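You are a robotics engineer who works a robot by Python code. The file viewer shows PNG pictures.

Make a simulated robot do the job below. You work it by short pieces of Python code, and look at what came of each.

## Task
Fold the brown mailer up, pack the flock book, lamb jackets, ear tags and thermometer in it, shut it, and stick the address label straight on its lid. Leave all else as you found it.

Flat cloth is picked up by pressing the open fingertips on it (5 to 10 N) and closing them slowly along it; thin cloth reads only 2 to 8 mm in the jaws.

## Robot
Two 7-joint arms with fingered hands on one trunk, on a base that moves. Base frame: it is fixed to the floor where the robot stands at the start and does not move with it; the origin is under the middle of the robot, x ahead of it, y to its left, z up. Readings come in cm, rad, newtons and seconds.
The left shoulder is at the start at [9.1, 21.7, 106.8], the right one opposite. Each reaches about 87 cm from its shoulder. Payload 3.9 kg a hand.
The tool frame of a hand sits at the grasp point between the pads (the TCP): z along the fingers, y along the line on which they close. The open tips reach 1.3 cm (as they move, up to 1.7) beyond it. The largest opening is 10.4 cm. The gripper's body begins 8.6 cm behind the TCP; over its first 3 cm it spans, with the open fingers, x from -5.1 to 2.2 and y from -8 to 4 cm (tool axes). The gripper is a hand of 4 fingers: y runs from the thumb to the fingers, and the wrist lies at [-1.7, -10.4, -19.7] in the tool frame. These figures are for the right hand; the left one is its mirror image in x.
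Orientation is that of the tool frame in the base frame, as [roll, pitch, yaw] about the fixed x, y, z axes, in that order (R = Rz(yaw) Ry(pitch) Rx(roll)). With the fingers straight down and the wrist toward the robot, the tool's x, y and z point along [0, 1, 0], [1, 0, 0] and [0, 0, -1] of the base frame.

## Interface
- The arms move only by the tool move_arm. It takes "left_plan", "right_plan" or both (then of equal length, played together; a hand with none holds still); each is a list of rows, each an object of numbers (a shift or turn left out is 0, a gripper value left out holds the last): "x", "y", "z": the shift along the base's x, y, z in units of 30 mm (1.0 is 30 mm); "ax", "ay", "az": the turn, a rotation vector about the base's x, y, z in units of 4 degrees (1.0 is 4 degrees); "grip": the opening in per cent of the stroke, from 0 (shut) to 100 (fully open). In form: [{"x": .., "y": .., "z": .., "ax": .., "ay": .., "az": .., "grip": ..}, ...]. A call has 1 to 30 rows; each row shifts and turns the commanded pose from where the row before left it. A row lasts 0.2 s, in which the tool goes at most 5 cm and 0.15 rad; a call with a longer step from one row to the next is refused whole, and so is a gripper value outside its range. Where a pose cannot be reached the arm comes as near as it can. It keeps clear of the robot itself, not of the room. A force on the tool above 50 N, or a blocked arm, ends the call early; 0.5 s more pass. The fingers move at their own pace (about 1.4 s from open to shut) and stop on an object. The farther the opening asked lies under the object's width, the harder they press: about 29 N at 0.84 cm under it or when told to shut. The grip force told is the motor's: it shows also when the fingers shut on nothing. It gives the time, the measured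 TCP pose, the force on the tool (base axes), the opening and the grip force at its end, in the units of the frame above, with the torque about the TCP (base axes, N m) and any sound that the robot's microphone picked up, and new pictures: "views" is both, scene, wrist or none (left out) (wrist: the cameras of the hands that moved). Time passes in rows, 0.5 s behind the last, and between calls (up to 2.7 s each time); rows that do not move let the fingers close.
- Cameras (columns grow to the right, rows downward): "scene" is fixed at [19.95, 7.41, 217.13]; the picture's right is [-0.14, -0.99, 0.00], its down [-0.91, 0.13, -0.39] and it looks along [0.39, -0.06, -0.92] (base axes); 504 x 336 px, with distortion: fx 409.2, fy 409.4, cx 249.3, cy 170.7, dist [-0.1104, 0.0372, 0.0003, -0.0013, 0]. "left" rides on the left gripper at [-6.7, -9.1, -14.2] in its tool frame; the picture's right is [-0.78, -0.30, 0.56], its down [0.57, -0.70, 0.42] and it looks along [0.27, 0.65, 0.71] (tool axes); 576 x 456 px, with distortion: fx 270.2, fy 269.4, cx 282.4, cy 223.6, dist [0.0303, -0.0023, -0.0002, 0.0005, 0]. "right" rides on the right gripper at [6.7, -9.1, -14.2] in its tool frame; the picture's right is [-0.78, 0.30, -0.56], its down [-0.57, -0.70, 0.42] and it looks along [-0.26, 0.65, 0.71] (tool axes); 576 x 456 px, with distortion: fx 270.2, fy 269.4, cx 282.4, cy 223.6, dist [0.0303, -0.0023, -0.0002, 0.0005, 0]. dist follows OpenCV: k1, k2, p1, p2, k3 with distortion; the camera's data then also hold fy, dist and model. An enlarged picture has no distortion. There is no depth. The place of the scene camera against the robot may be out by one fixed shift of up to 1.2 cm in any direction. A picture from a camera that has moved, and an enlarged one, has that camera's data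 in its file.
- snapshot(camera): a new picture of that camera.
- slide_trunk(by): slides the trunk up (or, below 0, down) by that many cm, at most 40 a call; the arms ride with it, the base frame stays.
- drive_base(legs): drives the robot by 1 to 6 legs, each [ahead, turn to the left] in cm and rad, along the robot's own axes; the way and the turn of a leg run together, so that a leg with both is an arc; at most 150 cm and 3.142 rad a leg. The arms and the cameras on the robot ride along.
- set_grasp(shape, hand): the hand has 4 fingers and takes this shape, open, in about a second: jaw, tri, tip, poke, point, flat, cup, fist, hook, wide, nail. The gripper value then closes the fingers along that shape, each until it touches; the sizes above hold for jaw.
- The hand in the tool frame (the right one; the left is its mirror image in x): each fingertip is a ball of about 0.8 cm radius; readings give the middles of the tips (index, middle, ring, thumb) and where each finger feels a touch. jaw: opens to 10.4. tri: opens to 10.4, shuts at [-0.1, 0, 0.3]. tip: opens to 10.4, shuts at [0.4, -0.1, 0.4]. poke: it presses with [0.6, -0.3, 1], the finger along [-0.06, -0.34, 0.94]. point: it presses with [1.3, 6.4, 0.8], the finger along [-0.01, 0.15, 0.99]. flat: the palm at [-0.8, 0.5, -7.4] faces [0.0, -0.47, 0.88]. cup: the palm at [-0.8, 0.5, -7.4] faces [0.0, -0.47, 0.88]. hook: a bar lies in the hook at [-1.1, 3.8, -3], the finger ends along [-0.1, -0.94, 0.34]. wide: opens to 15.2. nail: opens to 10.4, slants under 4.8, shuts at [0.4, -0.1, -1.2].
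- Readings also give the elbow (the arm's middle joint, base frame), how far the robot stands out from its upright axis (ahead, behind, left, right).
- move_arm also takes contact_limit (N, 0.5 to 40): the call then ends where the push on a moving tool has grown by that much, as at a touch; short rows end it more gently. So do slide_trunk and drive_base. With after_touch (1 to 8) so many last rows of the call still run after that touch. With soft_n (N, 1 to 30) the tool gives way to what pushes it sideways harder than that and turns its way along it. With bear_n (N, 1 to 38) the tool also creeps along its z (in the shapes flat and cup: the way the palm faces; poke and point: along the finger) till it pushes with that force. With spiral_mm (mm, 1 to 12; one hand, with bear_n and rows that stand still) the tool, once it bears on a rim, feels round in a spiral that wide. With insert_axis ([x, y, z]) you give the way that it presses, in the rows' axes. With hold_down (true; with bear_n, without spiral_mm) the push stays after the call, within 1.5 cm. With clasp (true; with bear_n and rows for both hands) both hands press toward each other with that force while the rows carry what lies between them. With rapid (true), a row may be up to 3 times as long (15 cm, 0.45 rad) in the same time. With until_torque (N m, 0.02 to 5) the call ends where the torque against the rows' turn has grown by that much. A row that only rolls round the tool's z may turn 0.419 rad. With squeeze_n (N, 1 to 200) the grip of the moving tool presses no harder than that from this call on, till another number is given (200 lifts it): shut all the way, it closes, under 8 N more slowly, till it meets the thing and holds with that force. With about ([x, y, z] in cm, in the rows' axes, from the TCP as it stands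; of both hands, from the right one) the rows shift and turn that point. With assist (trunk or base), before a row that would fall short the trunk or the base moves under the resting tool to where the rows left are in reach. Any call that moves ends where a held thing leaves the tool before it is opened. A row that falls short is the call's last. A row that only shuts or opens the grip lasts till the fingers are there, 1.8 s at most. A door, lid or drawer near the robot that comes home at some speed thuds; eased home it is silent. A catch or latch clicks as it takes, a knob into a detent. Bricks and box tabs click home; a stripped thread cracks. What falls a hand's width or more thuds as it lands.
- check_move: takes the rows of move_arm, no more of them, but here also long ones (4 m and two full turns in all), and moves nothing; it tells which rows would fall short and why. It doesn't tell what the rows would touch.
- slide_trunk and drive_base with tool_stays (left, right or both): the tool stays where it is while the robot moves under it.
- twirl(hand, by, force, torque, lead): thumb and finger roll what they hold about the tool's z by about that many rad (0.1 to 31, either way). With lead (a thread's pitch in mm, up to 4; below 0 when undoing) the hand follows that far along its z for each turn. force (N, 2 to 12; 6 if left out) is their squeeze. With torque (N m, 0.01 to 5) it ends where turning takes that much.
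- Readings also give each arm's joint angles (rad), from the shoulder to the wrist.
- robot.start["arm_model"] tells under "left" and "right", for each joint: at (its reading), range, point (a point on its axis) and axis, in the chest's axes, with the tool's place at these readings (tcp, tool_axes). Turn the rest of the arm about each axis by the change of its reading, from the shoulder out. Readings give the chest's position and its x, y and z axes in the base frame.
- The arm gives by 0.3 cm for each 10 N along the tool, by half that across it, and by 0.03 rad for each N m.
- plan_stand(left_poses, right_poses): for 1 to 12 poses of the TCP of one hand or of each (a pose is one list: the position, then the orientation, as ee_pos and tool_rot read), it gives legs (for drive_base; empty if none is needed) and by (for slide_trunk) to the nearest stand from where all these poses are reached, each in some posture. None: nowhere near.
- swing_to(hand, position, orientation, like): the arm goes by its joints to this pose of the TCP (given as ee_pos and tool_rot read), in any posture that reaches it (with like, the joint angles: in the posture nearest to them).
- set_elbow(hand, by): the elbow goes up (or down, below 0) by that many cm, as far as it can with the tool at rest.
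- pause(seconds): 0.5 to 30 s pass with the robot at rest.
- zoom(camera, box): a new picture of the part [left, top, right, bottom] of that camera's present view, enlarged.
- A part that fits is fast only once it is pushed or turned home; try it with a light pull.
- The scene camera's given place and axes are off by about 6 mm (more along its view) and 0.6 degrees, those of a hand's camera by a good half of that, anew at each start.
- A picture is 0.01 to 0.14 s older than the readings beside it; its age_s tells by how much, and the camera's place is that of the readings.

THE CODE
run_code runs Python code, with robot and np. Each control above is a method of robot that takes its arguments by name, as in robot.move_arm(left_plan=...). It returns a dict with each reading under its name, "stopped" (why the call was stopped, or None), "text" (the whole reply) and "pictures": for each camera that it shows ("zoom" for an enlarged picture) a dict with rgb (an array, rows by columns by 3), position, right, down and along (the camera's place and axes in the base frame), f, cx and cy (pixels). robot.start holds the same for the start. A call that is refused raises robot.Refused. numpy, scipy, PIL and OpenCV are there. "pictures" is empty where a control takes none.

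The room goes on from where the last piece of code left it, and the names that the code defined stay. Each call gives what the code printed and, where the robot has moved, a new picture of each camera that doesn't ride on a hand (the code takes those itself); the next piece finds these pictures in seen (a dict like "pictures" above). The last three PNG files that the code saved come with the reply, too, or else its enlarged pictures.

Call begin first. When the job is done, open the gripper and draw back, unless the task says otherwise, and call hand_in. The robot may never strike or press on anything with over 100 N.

Request:
begin()

```text
The code runs in /workdir/runs/start0.
time: 0.0
left_ee_pos: [60.08, 8.08, 102.43]
left_tool_rot: [3.142, 0.002, 1.572]
left_contact_force: [0.5, -0.2, 1.2]
left_wrist_torque: [-0.01, 0.01, 0.01]
left_opening: 10.36
left_gripper_force: 0.2
left_shape: jaw
left_fingertips: [[-1.24, 5.96, 0.33], [1.11, 6.04, 0.41], [3.54, 5.96, 0.02], [0.01, -5.97, 0.03]]
left_joint angles: [1.614, 1.051, -1.07, 1.583, -1.831, 1.461, -2.255]
left_elbow: [31.68, 37.98, 114.15]
right_ee_pos: [50.02, -34.4, 109.4]
right_tool_rot: [3.14, -0.001, 1.567]
right_contact_force: [0.3, 0.5, 0.3]
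right_wrist_torque: [-0.01, 0.02, 0.0]
right_opening: 10.36
right_gripper_force: 0.0
right_shape: jaw
right_fingertips: [[1.19, 5.95, 0.35], [-1.18, 5.99, 0.44], [-3.49, 5.89, -0.02], [0.07, -5.95, 0.13]]
right_joint angles: [0.862, 1.984, -0.344, 2.117, 1.806, -1.276, 0.649]
right_elbow: [8.63, -48.51, 117.56]
trunk travel left (down, up): [-50.0, 44.0]
robot x, y, heading: [-0.25, -0.1, -0.002]
stands out: [67.8, 23.5, 45.0, 56.4]
chest position: [-0.07, 0.01, 104.74]
chest axes: [[1.0, 0.0, -0.0002], [0.0, 1.0, 0.0001], [0.0002, -0.0001, 1.0]]
at 0 s; pictures: scene
```

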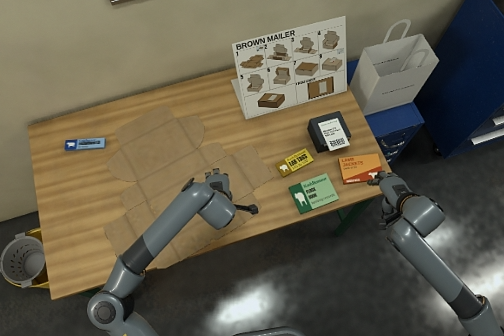

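```python
print(robot.start.keys())
print(robot.start['pictures'].keys() if 'pictures' in robot.start else None)
print(robot.start['arm_model'])
r=robot.zoom(camera='scene',box=[225,10,355,125])
r=robot.zoom(camera='scene',box=[265,100,395,220])
r=robot.zoom(camera='scene',box=[60,90,300,280])
```

```text
dict_keys(['stopped', 'text', 'time', 'left_ee_pos', 'left_tool_rot', 'left_contact_force', 'left_wrist_torque', 'left_opening', 'left_gripper_force', 'left_shape', 'left_fingertips', 'left_joint angles', 'left_elbow', 'right_ee_pos', 'right_tool_rot', 'right_contact_force', 'right_wrist_torque', 'right_opening', 'right_gripper_force', 'right_shape', 'right_fingertips', 'right_joint angles', 'right_elbow', 'trunk travel left (down, up)', 'robot x, y, heading', 'stands out', 'chest position', 'chest axes', 'pictures', 'arm_model'])
dict_keys(['scene', 'right', 'left'])
{'left': {'at': [1.61426, 1.05034, -1.07058, 1.58301, -1.8312, 1.46067, -2.25479], 'range': [[-1.15192, 2.96706], [-0.40143, 2.56563], [-2.56563, 2.56563], [0.03491, 2.51327], [-2.86234, 2.86234], [-2.00713, 2.00713], [-3.00197, 3.00197]], 'point': [[6.98, 15.36, 0.01], [9.03, 21.68, 2.05], [15.37, 27.25, 4.07], [31.88, 37.98, 9.63], [40.27, 31.46, 13.5], [49.63, 9.72, 17.36], [52.94, 9.72, 12.97]], 'axis': [[0.0, -0.9554, -0.2955], [-0.0436, -0.2952, 0.9545], [-0.7307, -0.6421, -0.2319], [0.365, -0.0804, -0.9275], [-0.5679, 0.7702, -0.2903], [0.6188, 0.6321, 0.4664], [-0.6019, -0.0001, 0.7986]], 'slides': [False, False, False, False, False, False, False], 'tcp': [60.07, 8.04, -2.3], 'tool_axes': [[-0.0003, 1.0, -0.0001], [1.0, 0.0003, 0.0001], [0.0001, -0.0001, -1.0]]}, 'right': {'at': [0.86254, 1.98426, -0.34313, 2.11691, 1.80729, -1.27531, 0.64856], 'range': [[-1.15192, 2.96706], [-0.40143, 2.56563], [-2.56563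, 2.56563], [0.03491, 2.51327], [-2.86234, 2.86234], [-2.00713, 2.00713], [-3.00197, 3.00197]], 'point': [[6.98, -15.35, 0.01], [8.54, -22.09, 0.7], [7.8, -30.13, 3.85], [8.64, -48.57, 12.67], [18.32, -44.48, 16.83], [39.48, -36.03, 24.32], [42.79, -36.03, 19.93]], 'axis': [[0.0, -0.9553, 0.2956], [-0.6504, -0.2245, -0.7257], [-0.086, -0.9274, 0.364], [-0.4919, 0.3573, 0.794], [0.785, 0.5764, 0.227], [0.4813, -0.7982, 0.3623], [0.6017, 0.0003, -0.7987]], 'slides': [False, False, False, False, False, False, False], 'tcp': [49.92, -34.34, 4.67], 'tool_axes': [[0.0016, 1.0, 0.0016], [1.0, -0.0016, -0.0001], [-0.0001, 0.0016, -1.0]]}}
at 0 s; pictures: 002_zoom.png, 003_zoom.png, 004_zoom.png
```

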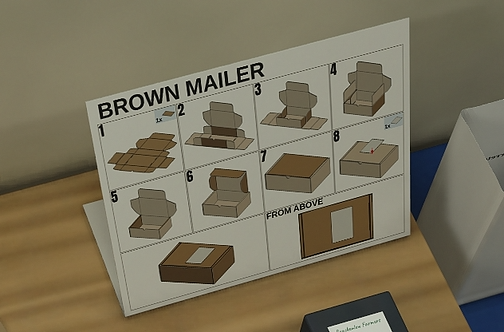

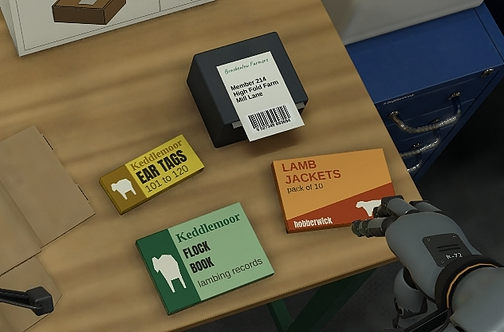

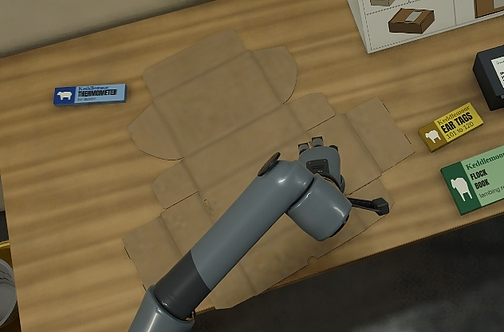

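```python
r=robot.zoom(camera='scene',box=[232,30,300,75])
r=robot.zoom(camera='scene',box=[285,20,353,65])
r=robot.zoom(camera='scene',box=[238,55,306,100])
```

```text
at 0 s; pictures: 005_zoom.png, 006_zoom.png, 007_zoom.png
```

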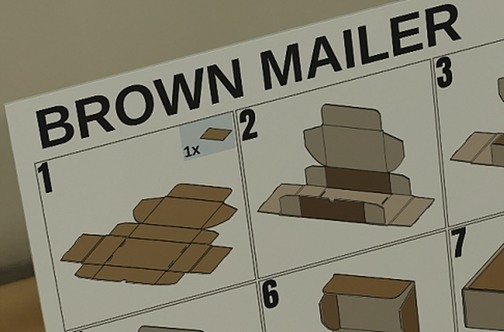

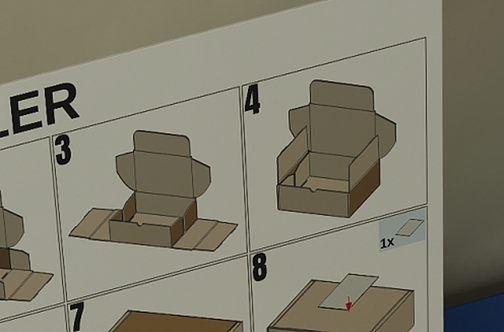

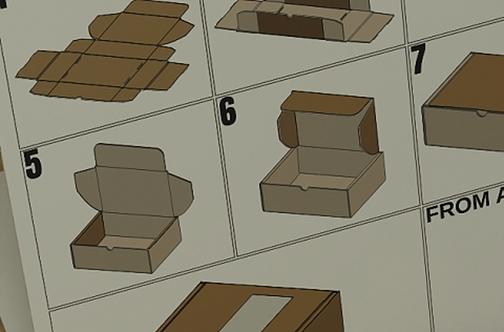

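```python
from PIL import Image
def save(p,name):
    Image.fromarray(np.asarray(p['rgb']).astype(np.uint8)).save(name)
r=robot.zoom(camera='scene',box=[285,55,353,100]); save(r['pictures']['zoom'],'a.png')
r=robot.snapshot(camera='left'); save(r['pictures']['left'],'l.png'); print({k:v for k,v in r['pictures']['left'].items() if k!='rgb'})
r=robot.snapshot(camera='right'); save(r['pictures']['right'],'r.png')
print({k:v for k,v in robot.start['pictures']['scene'].items() if k!='rgb'})
print(r['text'])
```

```text
{'position': array([ 50.94,   1.32, 116.84]), 'right': array([-0.2952, -0.7761, -0.5571]), 'down': array([-0.7004,  0.5724, -0.4264]), 'along': array([ 0.6499,  0.2643, -0.7126]), 'f': 270.2, 'cx': 282.4, 'cy': 223.6, 'fy': 269.4, 'dist': array([ 0.0303, -0.0023, -0.0002,  0.0005,  0.    ]), 'model': 'radial', 'age_s': 0.041}
{'position': array([ 19.95,   7.41, 217.13]), 'right': array([-0.1432, -0.9897,  0.    ]), 'down': array([-0.9104,  0.1317, -0.3923]), 'along': array([ 0.3882, -0.0562, -0.9198]), 'f': 409.2, 'cx': 249.3, 'cy': 170.7, 'fy': 409.4, 'dist': array([-0.1104,  0.0372,  0.0003, -0.0013,  0.    ]), 'model': 'radial', 'age_s': 0.028}
taken
at 0 s; pictures: a.png, l.png, r.png
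```

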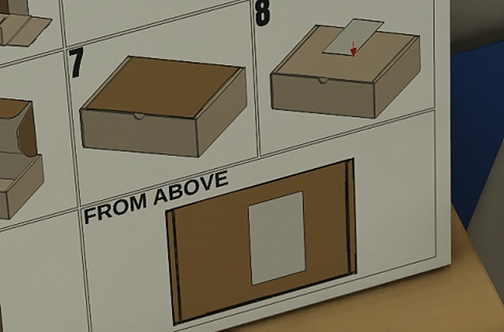

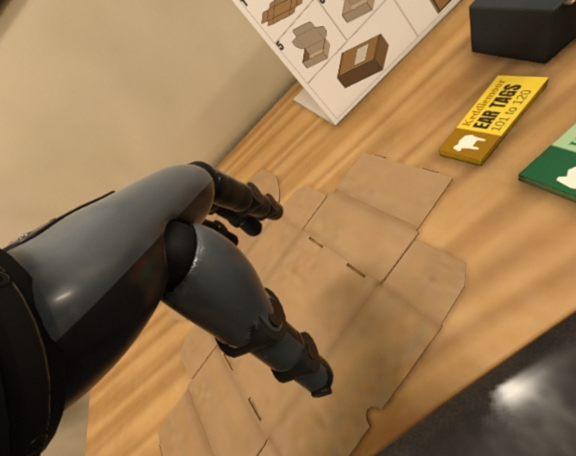

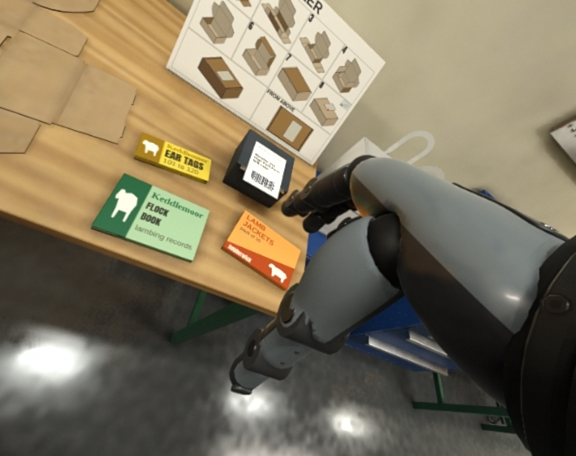

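```python
import cv2, json
from scipy.spatial.transform import Rotation as Rot
np.set_printoptions(precision=2,suppress=True,linewidth=160)
S={}
def upd(r):
    for k,v in r.items():
        if k not in('pictures','text'): S[k]=v
    return r
upd(robot.start)
def Rm(rpy): return Rot.from_euler('xyz',rpy).as_matrix()
def pos(h): return np.array(S[h+'_ee_pos'],float)
def rot(h): return Rm(S[h+'_tool_rot'])
def Kd(p):
    K=np.array([[p['f'],0,p['cx']],[0,p.get('fy',p['f']),p['cy']],[0,0,1.]])
    return K,np.array(p.get('dist',np.zeros(5)),float)
def Rc(p): return np.array([p['right'],p['down'],p['along']]).T
def ray(p,uv):
    K,d=Kd(p)
    n=cv2.undistortPointsIter(np.array([[uv]],float),K,d,None,None,(3,50,1e-9))[0,0]
    v=Rc(p)@np.array([n[0],n[1],1.]); return np.array(p['position'],float),v/np.linalg.norm(v)
def onz(p,uv,z):
    o,v=ray(p,uv); return o+v*(z-o[2])/v[2]
def proj(p,X):
    K,d=Kd(p); X=np.atleast_2d(np.array(X,float))
    Xc=(X-np.array(p['position']))@Rc(p)
    return cv2.projectPoints(Xc.reshape(-1,1,3),np.zeros(3),np.zeros(3),K,d)[0].reshape(-1,2)
def tri(obs):
    A=np.zeros((3,3));b=np.zeros(3);rs=[]
    for p,uv in obs:
        o,v=ray(p,uv);M=np.eye(3)-np.outer(v,v);A+=M;b+=M@o;rs.append((o,M))
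    X=np.linalg.solve(A,b); return X,[float(np.linalg.norm(M@(X-o))) for o,M in rs]
def snap(c,name=None):
    p=robot.snapshot(camera=c)['pictures'][c]
    if name: save(p,name)
    return p
def zoom(c,box,name=None):
    p=robot.zoom(camera=c,box=[int(x) for x in box])['pictures']['zoom']
    if name: save(p,name)
    return p
pl0=snap('left');pr0=snap('right');ps0=snap('scene')
print(tri([(pl0,(367,153)),(pr0,(137,90))]))
print(tri([(pl0,(452,177)),(pr0,(120,142))]))
print(tri([(pl0,(519,179)),(pr0,(124,174))]))
r=upd(robot.move_arm(left_plan=[{'x':-0.55,'y':1.2,'z':0.35}]*12))
print(r['text'])
```

```text
(array([85.58, -4.6 , 80.64]), [0.02903178716286076, 0.029031787162859823])
(array([ 72.64, -10.27,  80.68]), [0.14272467292386276, 0.14272467292389737])
(array([ 67.51, -14.55,  80.93]), [0.19813808951205436, 0.19813808951203815])
time: 3.7
left_ee_pos: [44.32, 41.99, 112.45]
left_tool_rot: [-3.14, 0.004, 1.576]
left_contact_force: [0.4, 0.2, -0.3]
left_wrist_torque: [0.04, 0.02, 0.0]
left_opening: 10.36
left_gripper_force: 0.1
left_shape: jaw
left_fingertips: [[-1.24, 5.96, 0.33], [1.11, 6.04, 0.41], [3.54, 5.96, 0.02], [0.01, -5.97, 0.03]]
left_joint angles: [0.274, 1.562, 0.588, 1.634, -1.607, 1.78, -3.014]
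left_elbow: [11.98, 50.96, 106.87]
left hand out of reach, approached as far as the arm can: row 10 (row 10: joint 7 at its end (1 is at the shoulder); short by 2.2 cm and 0.0 rad)
right_ee_pos: [50.06, -34.43, 109.38]
right_tool_rot: [3.14, -0.001, 1.567]
right_contact_force: [-0.6, 0.3, -0.6]
right_wrist_torque: [0.01, 0.02, 0.01]
right_opening: 10.35
right_gripper_force: 0.0
right_shape: jaw
right_fingertips: [[1.19, 5.95, 0.35], [-1.18, 5.99, 0.44], [-3.58, 5.97, 0.07], [0.07, -5.95, 0.13]]
right_joint angles: [0.819, 1.977, -0.291, 2.107, 1.808, -1.286, 0.648]
right_elbow: [8.73, -48.76, 116.83]
left joints allow a turn about the tool's z of: [0.0, -1.92]
trunk travel left (down, up): [-50.0, 44.0]
robot x, y, heading: [-0.25, -0.1, -0.002]
stands out: [57.7, 23.5, 57.3, 56.5]
chest position: [0.01, -0.02, 104.44]
chest axes: [[1.0, 0.0, -0.0004], [0.0, 1.0, 0.0003], [0.0004, -0.0003, 1.0]]
at 4 s; pictures: scene
```

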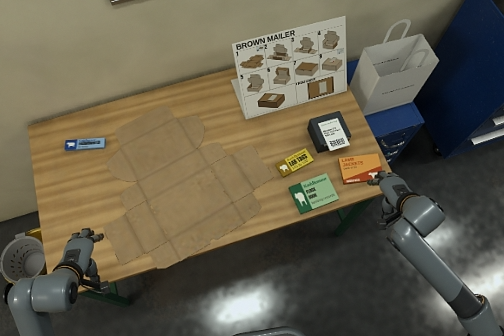

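```python
def ortho(p,z,xr,yr,s=10,name=None,grid=5,org=(0,0),ang=0):
    # picture: up=+x, left=+y  (in frame org, ang)
    xs=np.arange(xr[1],xr[0],-1/s); ys=np.arange(yr[1],yr[0],-1/s)
    Y,X=np.meshgrid(ys,xs)
    c,sn=np.cos(ang),np.sin(ang)
    P=np.stack([org[0]+c*X-sn*Y,org[1]+sn*X+c*Y,np.full_like(X,z)],-1).reshape(-1,3)
    K,d=Kd(p); Xc=(P-np.array(p['position']))@Rc(p)
    x=Xc[:,0]/Xc[:,2];y=Xc[:,1]/Xc[:,2];r2=x*x+y*y
    f=1+d[0]*r2+d[1]*r2*r2+d[4]*r2**3
    xd=x*f+2*d[2]*x*y+d[3]*(r2+2*x*x); yd=y*f+d[2]*(r2+2*y*y)+2*d[3]*x*y
    u=K[0,0]*xd+K[0,2];v=K[1,1]*yd+K[1,2]
    bad=(Xc[:,2]<0.5)|(r2>4); u[bad]=-10;v[bad]=-10
    im=cv2.remap(np.asarray(p['rgb']).astype(np.uint8),u.reshape(X.shape).astype(np.float32),v.reshape(X.shape).astype(np.float32),cv2.INTER_CUBIC)
    im=np.ascontiguousarray(im)
    if grid:
        for gx in np.arange(np.ceil(xr[0]/grid)*grid,xr[1],grid):
            r_=int(round((xr[1]-gx)*s)); cv2.putText(im,'%g'%gx,(2,r_+4),cv2.FONT_HERSHEY_SIMPLEX,0.4,(255,255,0),1)
            for gy in np.arange(np.ceil(yr[0]/grid)*grid,yr[1],grid):
                c_=int(round((yr[1]-gy)*s)); cv2.drawMarker(im,(c_,r_),(0,255,255),cv2.MARKER_CROSS,5,1)
        for gy in np.arange(np.ceil(yr[0]/grid)*grid,yr[1],grid):
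            c_=int(round((yr[1]-gy)*s)); cv2.putText(im,'%g'%gy,(c_-8,12),cv2.FONT_HERSHEY_SIMPLEX,0.4,(255,255,0),1)
    if name: Image.fromarray(im).save(name)
    return im
pz=zoom('scene',[90,95,290,275],'z.png')
print({k:v for k,v in pz.items() if k!='rgb'}, pz['rgb'].shape)
ortho(pz,80.6,(40,112),(-15,65),12,'o.png')
pl1=snap('left','l.png')
```

```text
{'position': array([ 19.95,   7.41, 217.13]), 'right': array([-0.14, -0.99,  0.  ]), 'down': array([-0.91,  0.13, -0.39]), 'along': array([ 0.39, -0.06, -0.92]), 'f': 738.9, 'cx': 361.8, 'cy': 139.2, 'age_s': 0.023} (332, 504, 3)
at 4 s; pictures: z.png, o.png, l.png
```

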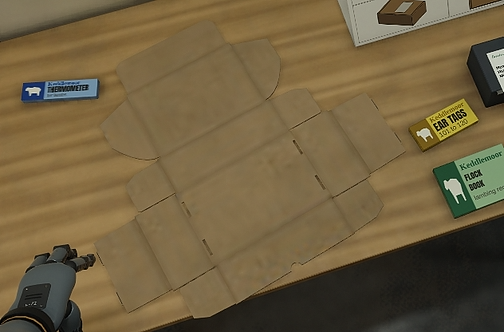

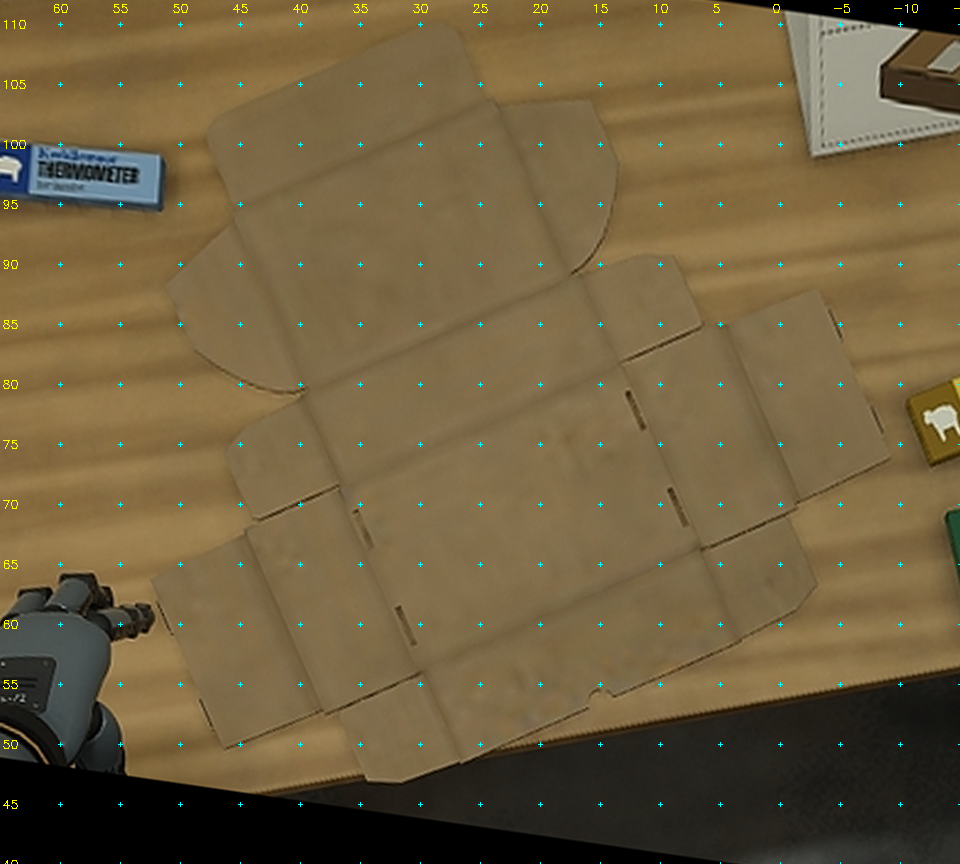

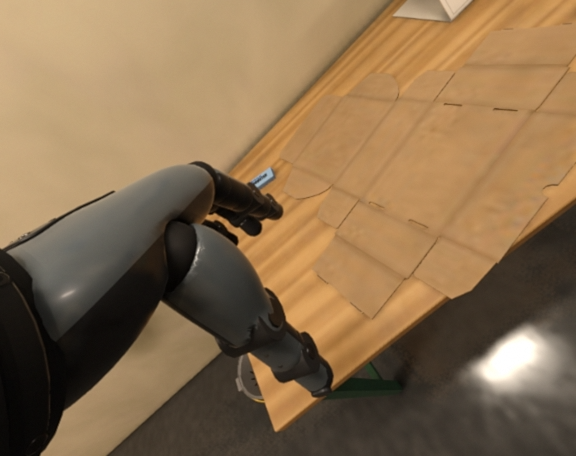

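```python
ortho(pz,80.6,(-20,44),(-33,33),15,'o.png',org=(68.9,21.6),ang=np.radians(23.5))
ps1=snap('scene')
ortho(ps1,80.4,(20,135),(-70,95),6,'o2.png',grid=10)
pz2=zoom('scene',[270,100,390,220])
ortho(pz2,81.5,(50,105),(-50,0),16,'o3.png',grid=5)
```

```text
at 4 s; pictures: o.png, o2.png, o3.png
```

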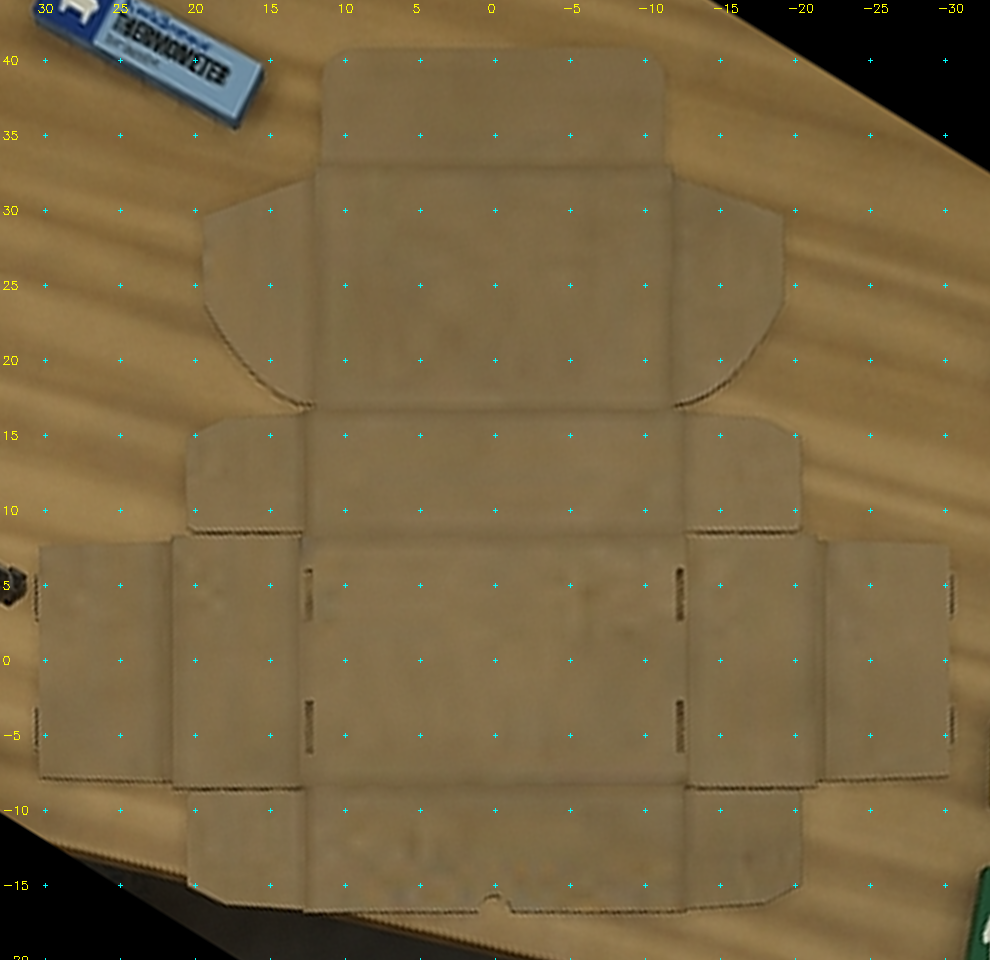

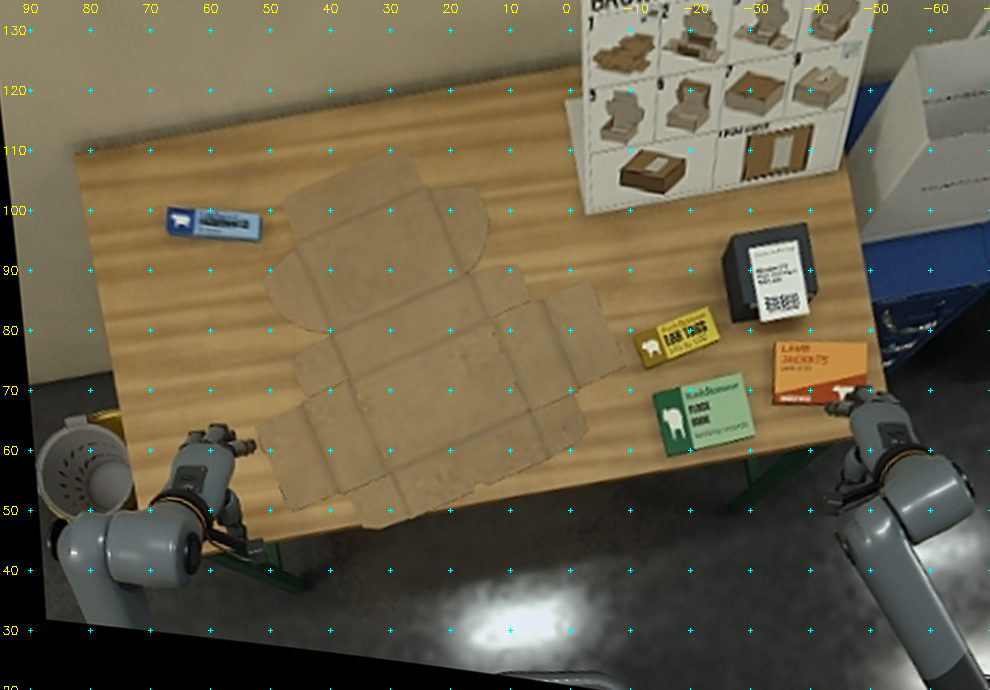

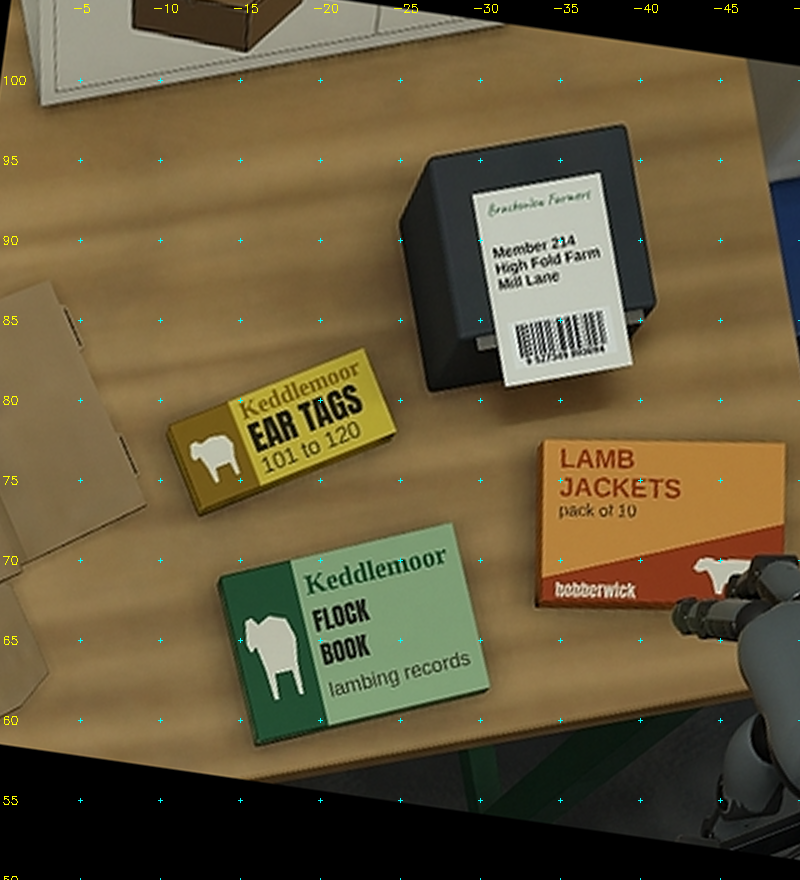

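```python
from scipy.optimize import least_squares
AM=robot.start['arm_model']
def _rod(a,t):
    K=np.array([[0,-a[2],a[1]],[a[2],0,-a[0]],[-a[1],a[0],0]]); return np.eye(3)+np.sin(t)*K+(1-np.cos(t))*K@K
MD={}
for h in('left','right'):
    m=AM[h]; ax=np.array(m['axis']); ax/=np.linalg.norm(ax,axis=1)[:,None]
    U_,_,V_=np.linalg.svd(np.array(m['tool_axes']).T)
    MD[h]=dict(at=np.array(m['at']),rg=np.array(m['range']),pt=np.array(m['point']),ax=ax,tcp=np.array(m['tcp']),R=U_@V_)
def chest():
    return np.array(S['chest position'],float),np.array(S['chest axes'],float).T
def fk(h,q,ch=None,full=False):
    m=MD[h]; cp,cR=ch if ch is not None else chest()
    R=cR.copy();t=cp.copy();pts=[];axs=[]
    for i in range(7):
        pts.append(R@m['pt'][i]+t);axs.append(R@m['ax'][i])
        Ri=_rod(m['ax'][i],q[i]-m['at'][i]); t=t+R@(m['pt'][i]-Ri@m['pt'][i]); R=R@Ri
    p=R@m['tcp']+t
    if full: return p,R@m['R'],np.array(pts),np.array(axs)
    return p,R@m['R']
def ik(h,p,R,q0,ch=None,it=60,mid=0.0):
    m=MD[h];q=np.array(q0,float);lo=m['rg'][:,0]+0.03;hi=m['rg'][:,1]-0.03
    for k in range(it):
        pp,RR,pts,axs=fk(h,q,ch,True)
        e=np.r_[(p-pp)/30,Rot.from_matrix(R@RR.T).as_rotvec()]
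        if np.linalg.norm(e)<2e-4 and (mid==0 or k>25): break
        J=np.r_[np.cross(axs,pp-pts).T/30,axs.T]
        Jp=J.T@np.linalg.inv(J@J.T+0.003*np.eye(6))
        dq=Jp@e
        if mid and k<it-12:
            c=(lo+hi)/2;w=(hi-lo)/2; g=-((q-c)/w)**3*mid
            dq+=g-Jp@(J@g)
        n=np.abs(dq).max()
        if n>0.4:dq*=0.4/n
        q=np.clip(q+dq,lo,hi)
    pp,RR=fk(h,q,ch)
    return q,np.linalg.norm(p-pp)+30*np.linalg.norm(Rot.from_matrix(R@RR.T).as_rotvec())
def margin(h,q): return np.minimum(q-MD[h]['rg'][:,0],MD[h]['rg'][:,1]-q)
def Q(h): return np.array(S[h+'_joint angles'])
def allik(h,p,R,ch=None,n=30,seed=0):
    rs=np.random.RandomState(seed);out=[]
    for i in range(n):
        q,e=ik(h,np.array(p,float),R,rs.uniform(MD[h]['rg'][:,0],MD[h]['rg'][:,1]),ch,80,0.3)
        if e<0.2 and not any(np.abs(q-o).max()<0.35 for o in out): out.append(q)
    out.sort(key=lambda q:-margin(h,q).min()); return out
for h in('left','right'):
    p,R=fk(h,Q(h)); print(p,pos(h),Rot.from_matrix(R@rot(h).T).as_rotvec())
def Rz(d): return Rot.from_euler('z',d,degrees=True).as_matrix()
def Ry(d): return Rot.from_euler('y',d,degrees=True).as_matrix()
def Rx(d): return Rot.from_euler('x',d,degrees=True).as_matrix()
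R0=np.array([[0,1,0],[1,0,0],[0,0,-1.]])
for cz in(105,120,135):
  ch=(np.array([0,0,cz]),np.eye(3))
  for yaw in(-45,0,45,90,135):
    print(cz,yaw)
    for q in allik('right',[50,-12,84],Rz(yaw)@R0,ch,n=16)[:3]:
        print('   ',q,'m %.2f'%margin('right',q).min(),'elbow',fk('right',q,ch,True)[2][3])
```

```text
[ 44.29  42.04 112.39] [ 44.32  41.99 112.45] [ 0. -0.  0.]
[ 49.96 -34.33 109.33] [ 50.06 -34.43 109.38] [0. 0. 0.]
105 -45
    [ 1.85  1.   -1.77  1.95 -1.85  1.51 -1.03] m 0.50 elbow [ 32.15 -35.37 118.24]
    [ 1.46  1.05 -1.51  2.3   1.05 -1.77  2.34] m 0.21 elbow [ 32.07 -39.2  109.8 ]
105 0
    [ 1.5   1.32 -1.43  2.14 -2.05  1.15 -1.84] m 0.38 elbow [ 26.63 -44.04 112.95]
    [ 0.51  0.8  -0.66  2.36  0.46 -1.72  1.08] m 0.15 elbow [ 22.96 -40.26  88.09]
    [ 0.87  1.19 -1.01  2.42  0.7  -1.45  1.41] m 0.10 elbow [ 25.03 -45.49 100.71]
105 45
    [ 0.69  1.27 -0.74  2.33  1.16 -1.04  0.41] m 0.18 elbow [ 21.41 -47.58 100.37]
105 90
    [ 1.23  1.3  -1.35  1.71 -0.93  1.    2.  ] m 0.80 elbow [ 26.27 -45.16 107.84]
    [ 0.8   1.13 -0.67  2.04  1.79 -1.25 -0.64] m 0.48 elbow [ 25.03 -45.15  99.35]
105 135
    [ 1.36  1.04 -1.45  1.4  -0.84  1.49  1.3 ] m 0.52 elbow [ 31.95 -39.61 107.42]
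    [ 1.11  0.98 -0.9   1.71  2.08 -1.63 -1.38] m 0.38 elbow [ 31.11 -40.2  102.2 ]
    [ 2.2  -0.37  2.54  1.72  1.35  1.87  0.  ] m 0.03 elbow [ 29.25  -1.91 114.6 ]
120 -45
    [ 1.63  0.77 -1.91  1.8  -2.07  1.35 -0.83] m 0.65 elbow [ 36.13 -31.48 125.76]
    [ 0.04 -0.1  -0.26  2.04  2.5   1.71 -2.32] m 0.30 elbow [ 11.09 -18.51  91.49]
    [ 0.11 -0.   -0.58  1.82 -0.59 -1.75  1.24] m 0.26 elbow [ 12.69 -20.48  91.55]
120 0
    [ 1.25  1.12 -1.55  2.01 -2.45  1.04 -1.64] m 0.41 elbow [ 29.8  -42.09 120.46]
    [ 0.18  0.6  -0.73  2.12  0.05 -1.4   0.94] m 0.40 elbow [ 14.61 -36.63  95.83]
120 45
    [ 0.35  0.97 -0.77  2.13  0.77 -0.95  0.25] m 0.38 elbow [ 17.95 -44.34 104.25]
    [ 0.68  1.2  -1.18  2.15  0.77 -0.7   0.52] m 0.36 elbow [ 21.88 -46.57 112.44]
    [ 1.89  0.96 -2.38  1.83 -2.13  0.06 -2.16] m 0.19 elbow [ 32.53 -35.21 132.56]
120 90
    [ 0.96  1.11 -1.36  1.54 -1.04  0.84  1.83] m 0.97 elbow [ 27.17 -43.64 114.9 ]
    [ 0.59  0.96 -0.77  1.89  1.54 -1.12 -0.81] m 0.62 elbow [ 23.25 -43.08 106.95]
120 135
    [ 1.11  0.86 -1.44  1.21 -0.99  1.36  1.16] m 0.65 elbow [ 32.33 -37.61 114.25]
    [ 0.9   0.82 -0.98  1.57  1.84 -1.51 -1.55] m 0.50 elbow [ 30.18 -38.18 109.86]
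135 -45
    [ 1.34  0.5  -1.99  1.44 -2.26  1.2  -0.75] m 0.57 elbow [ 36.83 -27.15 130.17]
    [ 0.09  0.12 -0.7   1.47 -0.5  -1.44  1.57] m 0.52 elbow [ 12.06 -23.71 106.41]
    [-0.01 -0.05 -0.28  1.68  2.53  1.36 -2.06] m 0.33 elbow [  9.55 -20.17 106.15]
135 0
    [ 0.1   0.49 -0.82  1.71 -0.14 -1.    1.03] m 0.81 elbow [ 11.94 -34.   108.85]
    [ 1.01  0.85 -1.62  1.68 -2.76  0.9  -1.51] m 0.10 elbow [ 30.77 -38.29 126.27]
135 45
    [ 0.1   0.53 -0.63  1.73  0.59 -0.86 -0.17] m 0.78 elbow [ 12.48 -35.18 109.52]
    [ 0.61  0.95 -1.39  1.74  0.48 -0.43  0.61] m 0.78 elbow [ 22.7  -42.66 120.74]
    [ 1.25  0.88 -1.98  1.49 -2.29  0.12 -2.37] m 0.57 elbow [ 33.02 -37.43 131.58]
135 90
    [ 0.73  0.81 -1.32  1.15 -1.06  0.77  1.55] m 1.11 elbow [ 26.76 -38.9  120.52]
    [ 0.45  0.68 -0.8   1.52  1.38 -1.03 -1.09] m 0.98 elbow [ 21.82 -37.55 114.82]
    [ 1.54  0.49 -2.48  1.21 -2.62 -0.57 -2.19] m 0.09 elbow [ 37.68 -26.2  134.96]
135 135
    [ 0.91  0.54 -1.4   0.73 -1.1   1.31  0.9 ] m 0.69 elbow [ 31.61 -31.08 120.48]
    [ 0.75  0.52 -0.98  1.14  1.6  -1.43 -1.83] m 0.57 elbow [ 29.22 -31.81 117.74]
at 4 s; pictures: none, as the robot has not moved
```

```python
r=upd(robot.slide_trunk(by=27))
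r=upd(robot.drive_base(legs=[[0,0.58],[20,0],[0,-0.58+0.1745]]))
print(r['text'])
```

```text
time: 12.6
left_ee_pos: [53.15, 60.15, 139.34]
left_tool_rot: [-3.14, 0.003, 1.753]
left_contact_force: [0.4, 1.2, 0.5]
left_wrist_torque: [0.02, -0.01, -0.02]
left_opening: 10.36
left_gripper_force: 0.0
left_shape: jaw
left_fingertips: [[-1.24, 5.96, 0.33], [1.11, 6.04, 0.41], [3.54, 5.96, 0.02], [0.01, -5.97, 0.03]]
left_joint angles: [0.23, 1.569, 0.609, 1.641, -1.593, 1.759, -3.012]
left_elbow: [19.05, 63.28, 134.26]
right_ee_pos: [71.82, -14.16, 136.36]
right_tool_rot: [3.14, -0.002, 1.742]
right_contact_force: [0.0, 0.1, 0.1]
right_wrist_torque: [0.02, 0.0, 0.02]
right_opening: 10.35
right_gripper_force: 0.0
right_shape: jaw
right_fingertips: [[1.19, 5.95, 0.35], [-1.18, 5.99, 0.44], [-3.58, 5.97, 0.07], [0.07, -5.95, 0.13]]
right_joint angles: [0.88, 1.984, -0.361, 2.119, 1.806, -1.274, 0.649]
right_elbow: [33.66, -35.42, 144.5]
trunk travel left (down, up): [-77.0, 17.0]
robot x, y, heading: [16.82, 11.11, 0.177]
stands out: [57.7, 24.4, 57.3, 56.5]
chest position: [16.87, 11.01, 131.77]
chest axes: [[0.9848, 0.1738, -0.0002], [-0.1738, 0.9848, 0.0002], [0.0002, -0.0002, 1.0]]
at 13 s; pictures: scene
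```

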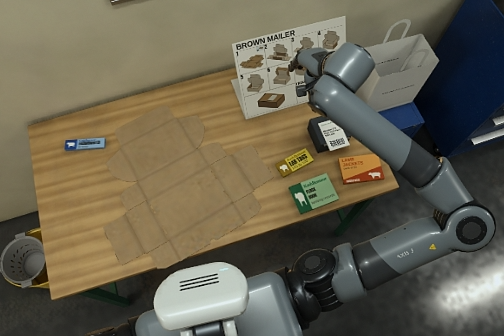

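```python
TO=np.array([16.85,11.05,0]);TA=10.0;TR=Rz(TA)
def T2B(p): return TO+TR@np.array(p,float)
def B2T(p): return TR.T@(np.array(p,float)-TO)
def tp(h): return B2T(pos(h))
def tR(h): return TR.T@rot(h)
def tf(h): return TR.T@np.array(S[h+'_contact_force'])
def tips(h): return np.array([tp(h)+tR(h)@np.array(t) for t in S[h+'_fingertips']])
def st(r=None,hs=('left','right')):
    if r is not None:
        if r.get('stopped'): print('STOPPED:',r['stopped'])
        known=('time','left_','right_','trunk travel','robot x','stands out','chest ','left joints allow','right joints allow')
        for l in r['text'].split('\n'):
            if (not l.startswith(known)) or 'touch' in l or 'mean' in l: print('  |',l)
    for h in hs:
        e=Rot.from_matrix(tR(h)@R0.T).as_euler('xyz',degrees=True)
        print(h[0].upper(),'p',tp(h),'rpy',e.round(0),'F',tf(h).round(1),'open',S[h+'_opening'],'gF',S[h+'_gripper_force'],'qm %.2f(j%d)'%(margin(h,Q(h)).min(),margin(h,Q(h)).argmin()+1))
def OR(yaw=0,pitch=0,roll=0):
    # yaw about Z; pitch>0: fingers tilt forward (along tool y side); roll about hand's own forward axis
    return Rz(yaw)@Ry(-pitch)@Rx(roll)@R0
def mkrows(L,Rr,step=2.5,astep=6.0):
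    # L,Rr: lists of waypoints (p,R,grip) in T frame (None = keep); played together
    hs={h:w for h,w in(('left',L),('right',Rr)) if w is not None}
    n=max(len(w) for w in hs.values())
    cur={h:(tp(h),tR(h)) for h in hs}; rows={h:[] for h in hs}
    for i in range(n):
        seg={};k=1
        for h,w in hs.items():
            wp=w[i] if i<len(w) else (None,None,None)
            wp=tuple(wp)+(None,)*(3-len(wp))
            p=cur[h][0] if wp[0] is None else np.array(wp[0],float); R=cur[h][1] if wp[1] is None else wp[1]
            d=p-cur[h][0]; rv=Rot.from_matrix(R@cur[h][1].T).as_rotvec(degrees=True)
            k=max(k,int(np.ceil(np.linalg.norm(d)/step-1e-6)),int(np.ceil(np.linalg.norm(rv)/astep-1e-6)))
            seg[h]=(d,rv,wp[2]);cur[h]=(p,R)
        for h,(d,rv,g) in seg.items():
            d=TR@d/k/3;rv=TR@rv/k/4
            for j in range(k):
                row=dict(x=float(d[0]),y=float(d[1]),z=float(d[2]),ax=float(rv[0]),ay=float(rv[1]),az=float(rv[2]))
                if g is not None: row['grip']=float(g)
                rows[h].append(row)
    return rows
def go(L=None,R=None,step=2.5,astep=6.0,q=False,hold=0,**kw):
    if isinstance(L,tuple):L=[L]
    if isinstance(R,tuple):R=[R]
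    rows=mkrows(L,R,step,astep)
    for h in rows: rows[h]+=[{'x':0.0}]*hold
    n=len(next(iter(rows.values())))
    for i in range(0,n,30):
        r=upd(robot.move_arm(**{h+'_plan':rows[h][i:i+30] for h in rows},**kw))
        if r.get('stopped') or 'out of reach' in r['text']: break
    if not q or r.get('stopped') or 'out of reach' in r['text']: st(r,tuple(rows))
    return r
def g1(h,w,**kw): return go(**{('L' if h=='left' else 'R'):w},**kw)
def swing(h,p,R,like=None):
    kw={} if like is None else {'like':[float(x) for x in like]}
    r=upd(robot.swing_to(hand=h,position=[float(x) for x in T2B(p)],orientation=[float(x) for x in Rot.from_matrix(TR@R).as_euler('xyz')],**kw)); st(r,(h,)); print(Q(h)); return r
def shape(h,s):
    r=upd(robot.set_grasp(shape=s,hand=h)); return r
def orthoT(p,z,xr,yr,s=12,name=None,grid=5): return ortho(p,z,xr,yr,s,name,grid,org=TO[:2],ang=np.radians(TA))
st()
for h,p,R in(('right',[45,-22,110],OR(45)),('left',[45,22,110],OR(-45))):
    print(h)
    for q in allik(h,T2B(p),TR@R,n=20): print('   ',q,'m %.2f'%margin(h,q).min(),'elbow',B2T(fk(h,q,None,True)[2][3]))
```

```text
L p [ 44.27  42.05 139.34] rpy [-0.  0.  0.] F [0.6 1.1 0.5] open 10.36 gF 0.0 qm -0.01(j7)
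R p [ 49.76 -34.37 136.36] rpy [ 0. -0. -0.] F [0.  0.1 0.1] open 10.35 gF 0.0 qm 0.39(j4)
right
    [ 0.75  1.82 -0.98  2.13 -1.22  0.62  2.74] m 0.26 elbow [ 12.33 -50.16 139.12]
    [-0.38  2.37 -0.08  2.22 -0.1   0.23  1.87] m 0.20 elbow [ 14.06 -43.33 150.38]
    [-0.48  2.1   0.3   2.41  1.67 -0.42  0.14] m 0.10 elbow [ 12.04 -47.4  145.32]
    [ 0.02  1.51 -0.1   2.45  1.39 -0.92  0.12] m 0.07 elbow [ 10.16 -51.16 129.74]
    [ 2.33 -0.33  2.54  2.11 -1.18 -1.47 -2.07] m 0.03 elbow [ 27.77  -1.86 144.77]
left
    [ 0.75  1.82 -0.98  2.13 -1.21  0.62  2.74] m 0.26 elbow [ 12.28  50.09 139.15]
    [-0.38  2.36 -0.08  2.22 -0.1   0.23  1.87] m 0.20 elbow [ 14.03  43.3  150.38]
    [-0.48  2.1   0.3   2.41  1.68 -0.42  0.14] m 0.10 elbow [ 12.    47.35 145.31]
    [ 0.01  1.51 -0.1   2.44  1.39 -0.92  0.12] m 0.07 elbow [ 10.12  51.1  129.74]
    [ 2.33 -0.33  2.54  2.11 -1.18 -1.47 -2.07] m 0.03 elbow [ 27.83   1.85 144.83]
at 13 s; pictures: none, as the robot has not moved
```

```python
QN=[0.1,0.9,-0.63,2.0,0.6,-0.86,-0.1]
for h,p,R in(('right',[45,-20,100],OR(45)),('left',[45,20,100],OR(-45))):
    q,e=ik(h,T2B(p),TR@R,QN,None,80,0.3); print(q,e)
    try: swing(h,p,R,q)
    except robot.Refused as ex: print(ex)
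pl=snap('left','l.png');pr=snap('right','r.png')
```

```text
[ 0.17  1.43 -0.61  2.37  1.01 -0.74  0.24] 0.0006441184360758447
R p [ 45.04 -19.99  99.94] rpy [-0.  0. 45.] F [ 0.9  0.3 -0.4] open 10.36 gF 0.1 qm 0.15(j4)
[ 0.17  1.42 -0.61  2.37  1.   -0.75  0.23]
[ 0.18  1.43 -0.61  2.37  1.01 -0.74  0.24] 0.0006351600757443123
L p [44.94 19.88 99.92] rpy [ -0.   0. -45.] F [ 0.3  1.1 -0.2] open 10.36 gF 0.0 qm 0.14(j4)
[ 0.16  1.42 -0.59  2.37  1.01 -0.75  0.23]
at 18 s; pictures: scene, l.png, r.png
```

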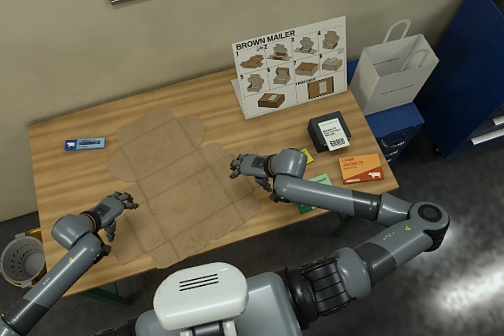

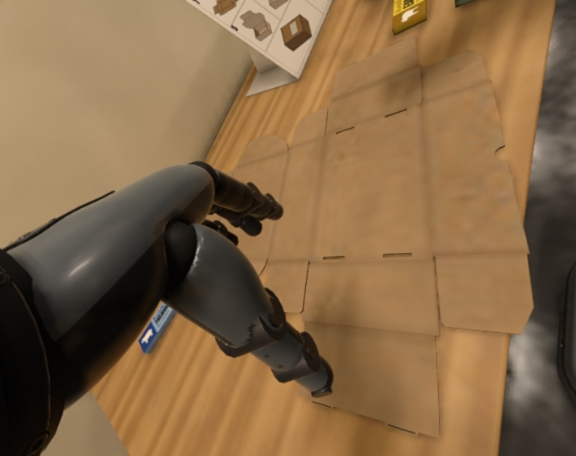

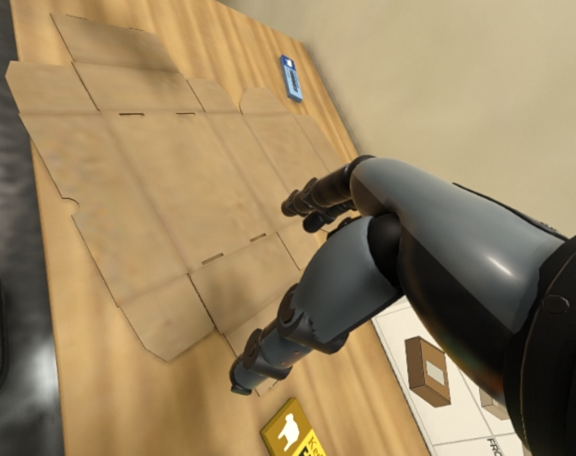

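```python
def upright(p,target,fov=40,size=(640,520),name=None,up=(0,0,1)):
    o=np.array(p['position'],float); a=T2B(target)-o; a/=np.linalg.norm(a)
    r_=np.cross(a,TR@np.array(up,float)); r_/=np.linalg.norm(r_); d=np.cross(a,r_)
    f=size[0]/2/np.tan(np.radians(fov/2))
    U,V=np.meshgrid(np.arange(size[0])-size[0]/2,np.arange(size[1])-size[1]/2)
    D=(U[...,None]*r_+V[...,None]*d)/f+a
    K,dd=Kd(p);Xc=D.reshape(-1,3)@Rc(p)
    x=Xc[:,0]/Xc[:,2];y=Xc[:,1]/Xc[:,2];r2=x*x+y*y
    ff=1+dd[0]*r2+dd[1]*r2*r2
    xd=x*ff+2*dd[2]*x*y+dd[3]*(r2+2*x*x); yd=y*ff+dd[2]*(r2+2*y*y)+2*dd[3]*x*y
    u=K[0,0]*xd+K[0,2];v=K[1,1]*yd+K[1,2];bad=(Xc[:,2]<0.05)|(r2>4);u[bad]=-10
    im=cv2.remap(np.asarray(p['rgb']).astype(np.uint8),u.reshape(U.shape).astype(np.float32),v.reshape(U.shape).astype(np.float32),cv2.INTER_CUBIC)
    if name: Image.fromarray(im).save(name)
    return dict(rgb=im,position=o,right=r_,down=d,along=a,f=f,cx=size[0]/2,cy=size[1]/2)
def zat(c,target,fov=30,name=None,size=(640,520),p=None,up=(0,0,1)):
    # zoomed upright view of a T-frame point
    if p is None: p=snap(c)
    uv=proj(p,T2B(target))[0]; H,W=p['rgb'].shape[:2]
    v=upright(p,target,fov,(64,int(64*size[1]/size[0])),up=up)
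    cs=np.array([proj(p,v['position']+ray(v,c_)[1]*30)[0] for c_ in[(0,0),(64,0),(0,v['cy']*2),(64,v['cy']*2)]])
    b=[max(0,cs[:,0].min()-2),max(0,cs[:,1].min()-2),min(W,cs[:,0].max()+2),min(H,cs[:,1].max()+2)]
    if (b[2]-b[0])>0.85*W or (b[3]-b[1])>0.85*H or b[2]-b[0]<8 or b[3]-b[1]<8: z=p
    else: z=zoom(c,b)
    return upright(z,target,fov,size,name,up)
CAM={'left':dict(p=np.array([-6.7,-9.1,-14.2]),a=np.array([0.27,0.65,0.71])),'right':dict(p=np.array([6.7,-9.1,-14.2]),a=np.array([-0.26,0.65,0.71]))}
go(L=([52,16,108],OR(-75,30,0)),R=([48,-12,100],OR(0)))
pl=snap('left','l.png')
zat('left',tp('right')+[-4,0,7],45,'a.png')
```

```text
L p [ 52.17  16.3  108.02] rpy [ -0. -30. -75.] F [ 0.2 -0.2 -0.4] open 10.36 gF 0.0 qm 0.57(j4)
R p [ 47.99 -12.04 100.  ] rpy [0. 0. 0.] F [-0.8 -0.5 -0.2] open 10.36 gF 0.0 qm 0.22(j4)
at 21 s; pictures: scene, l.png, a.png
```

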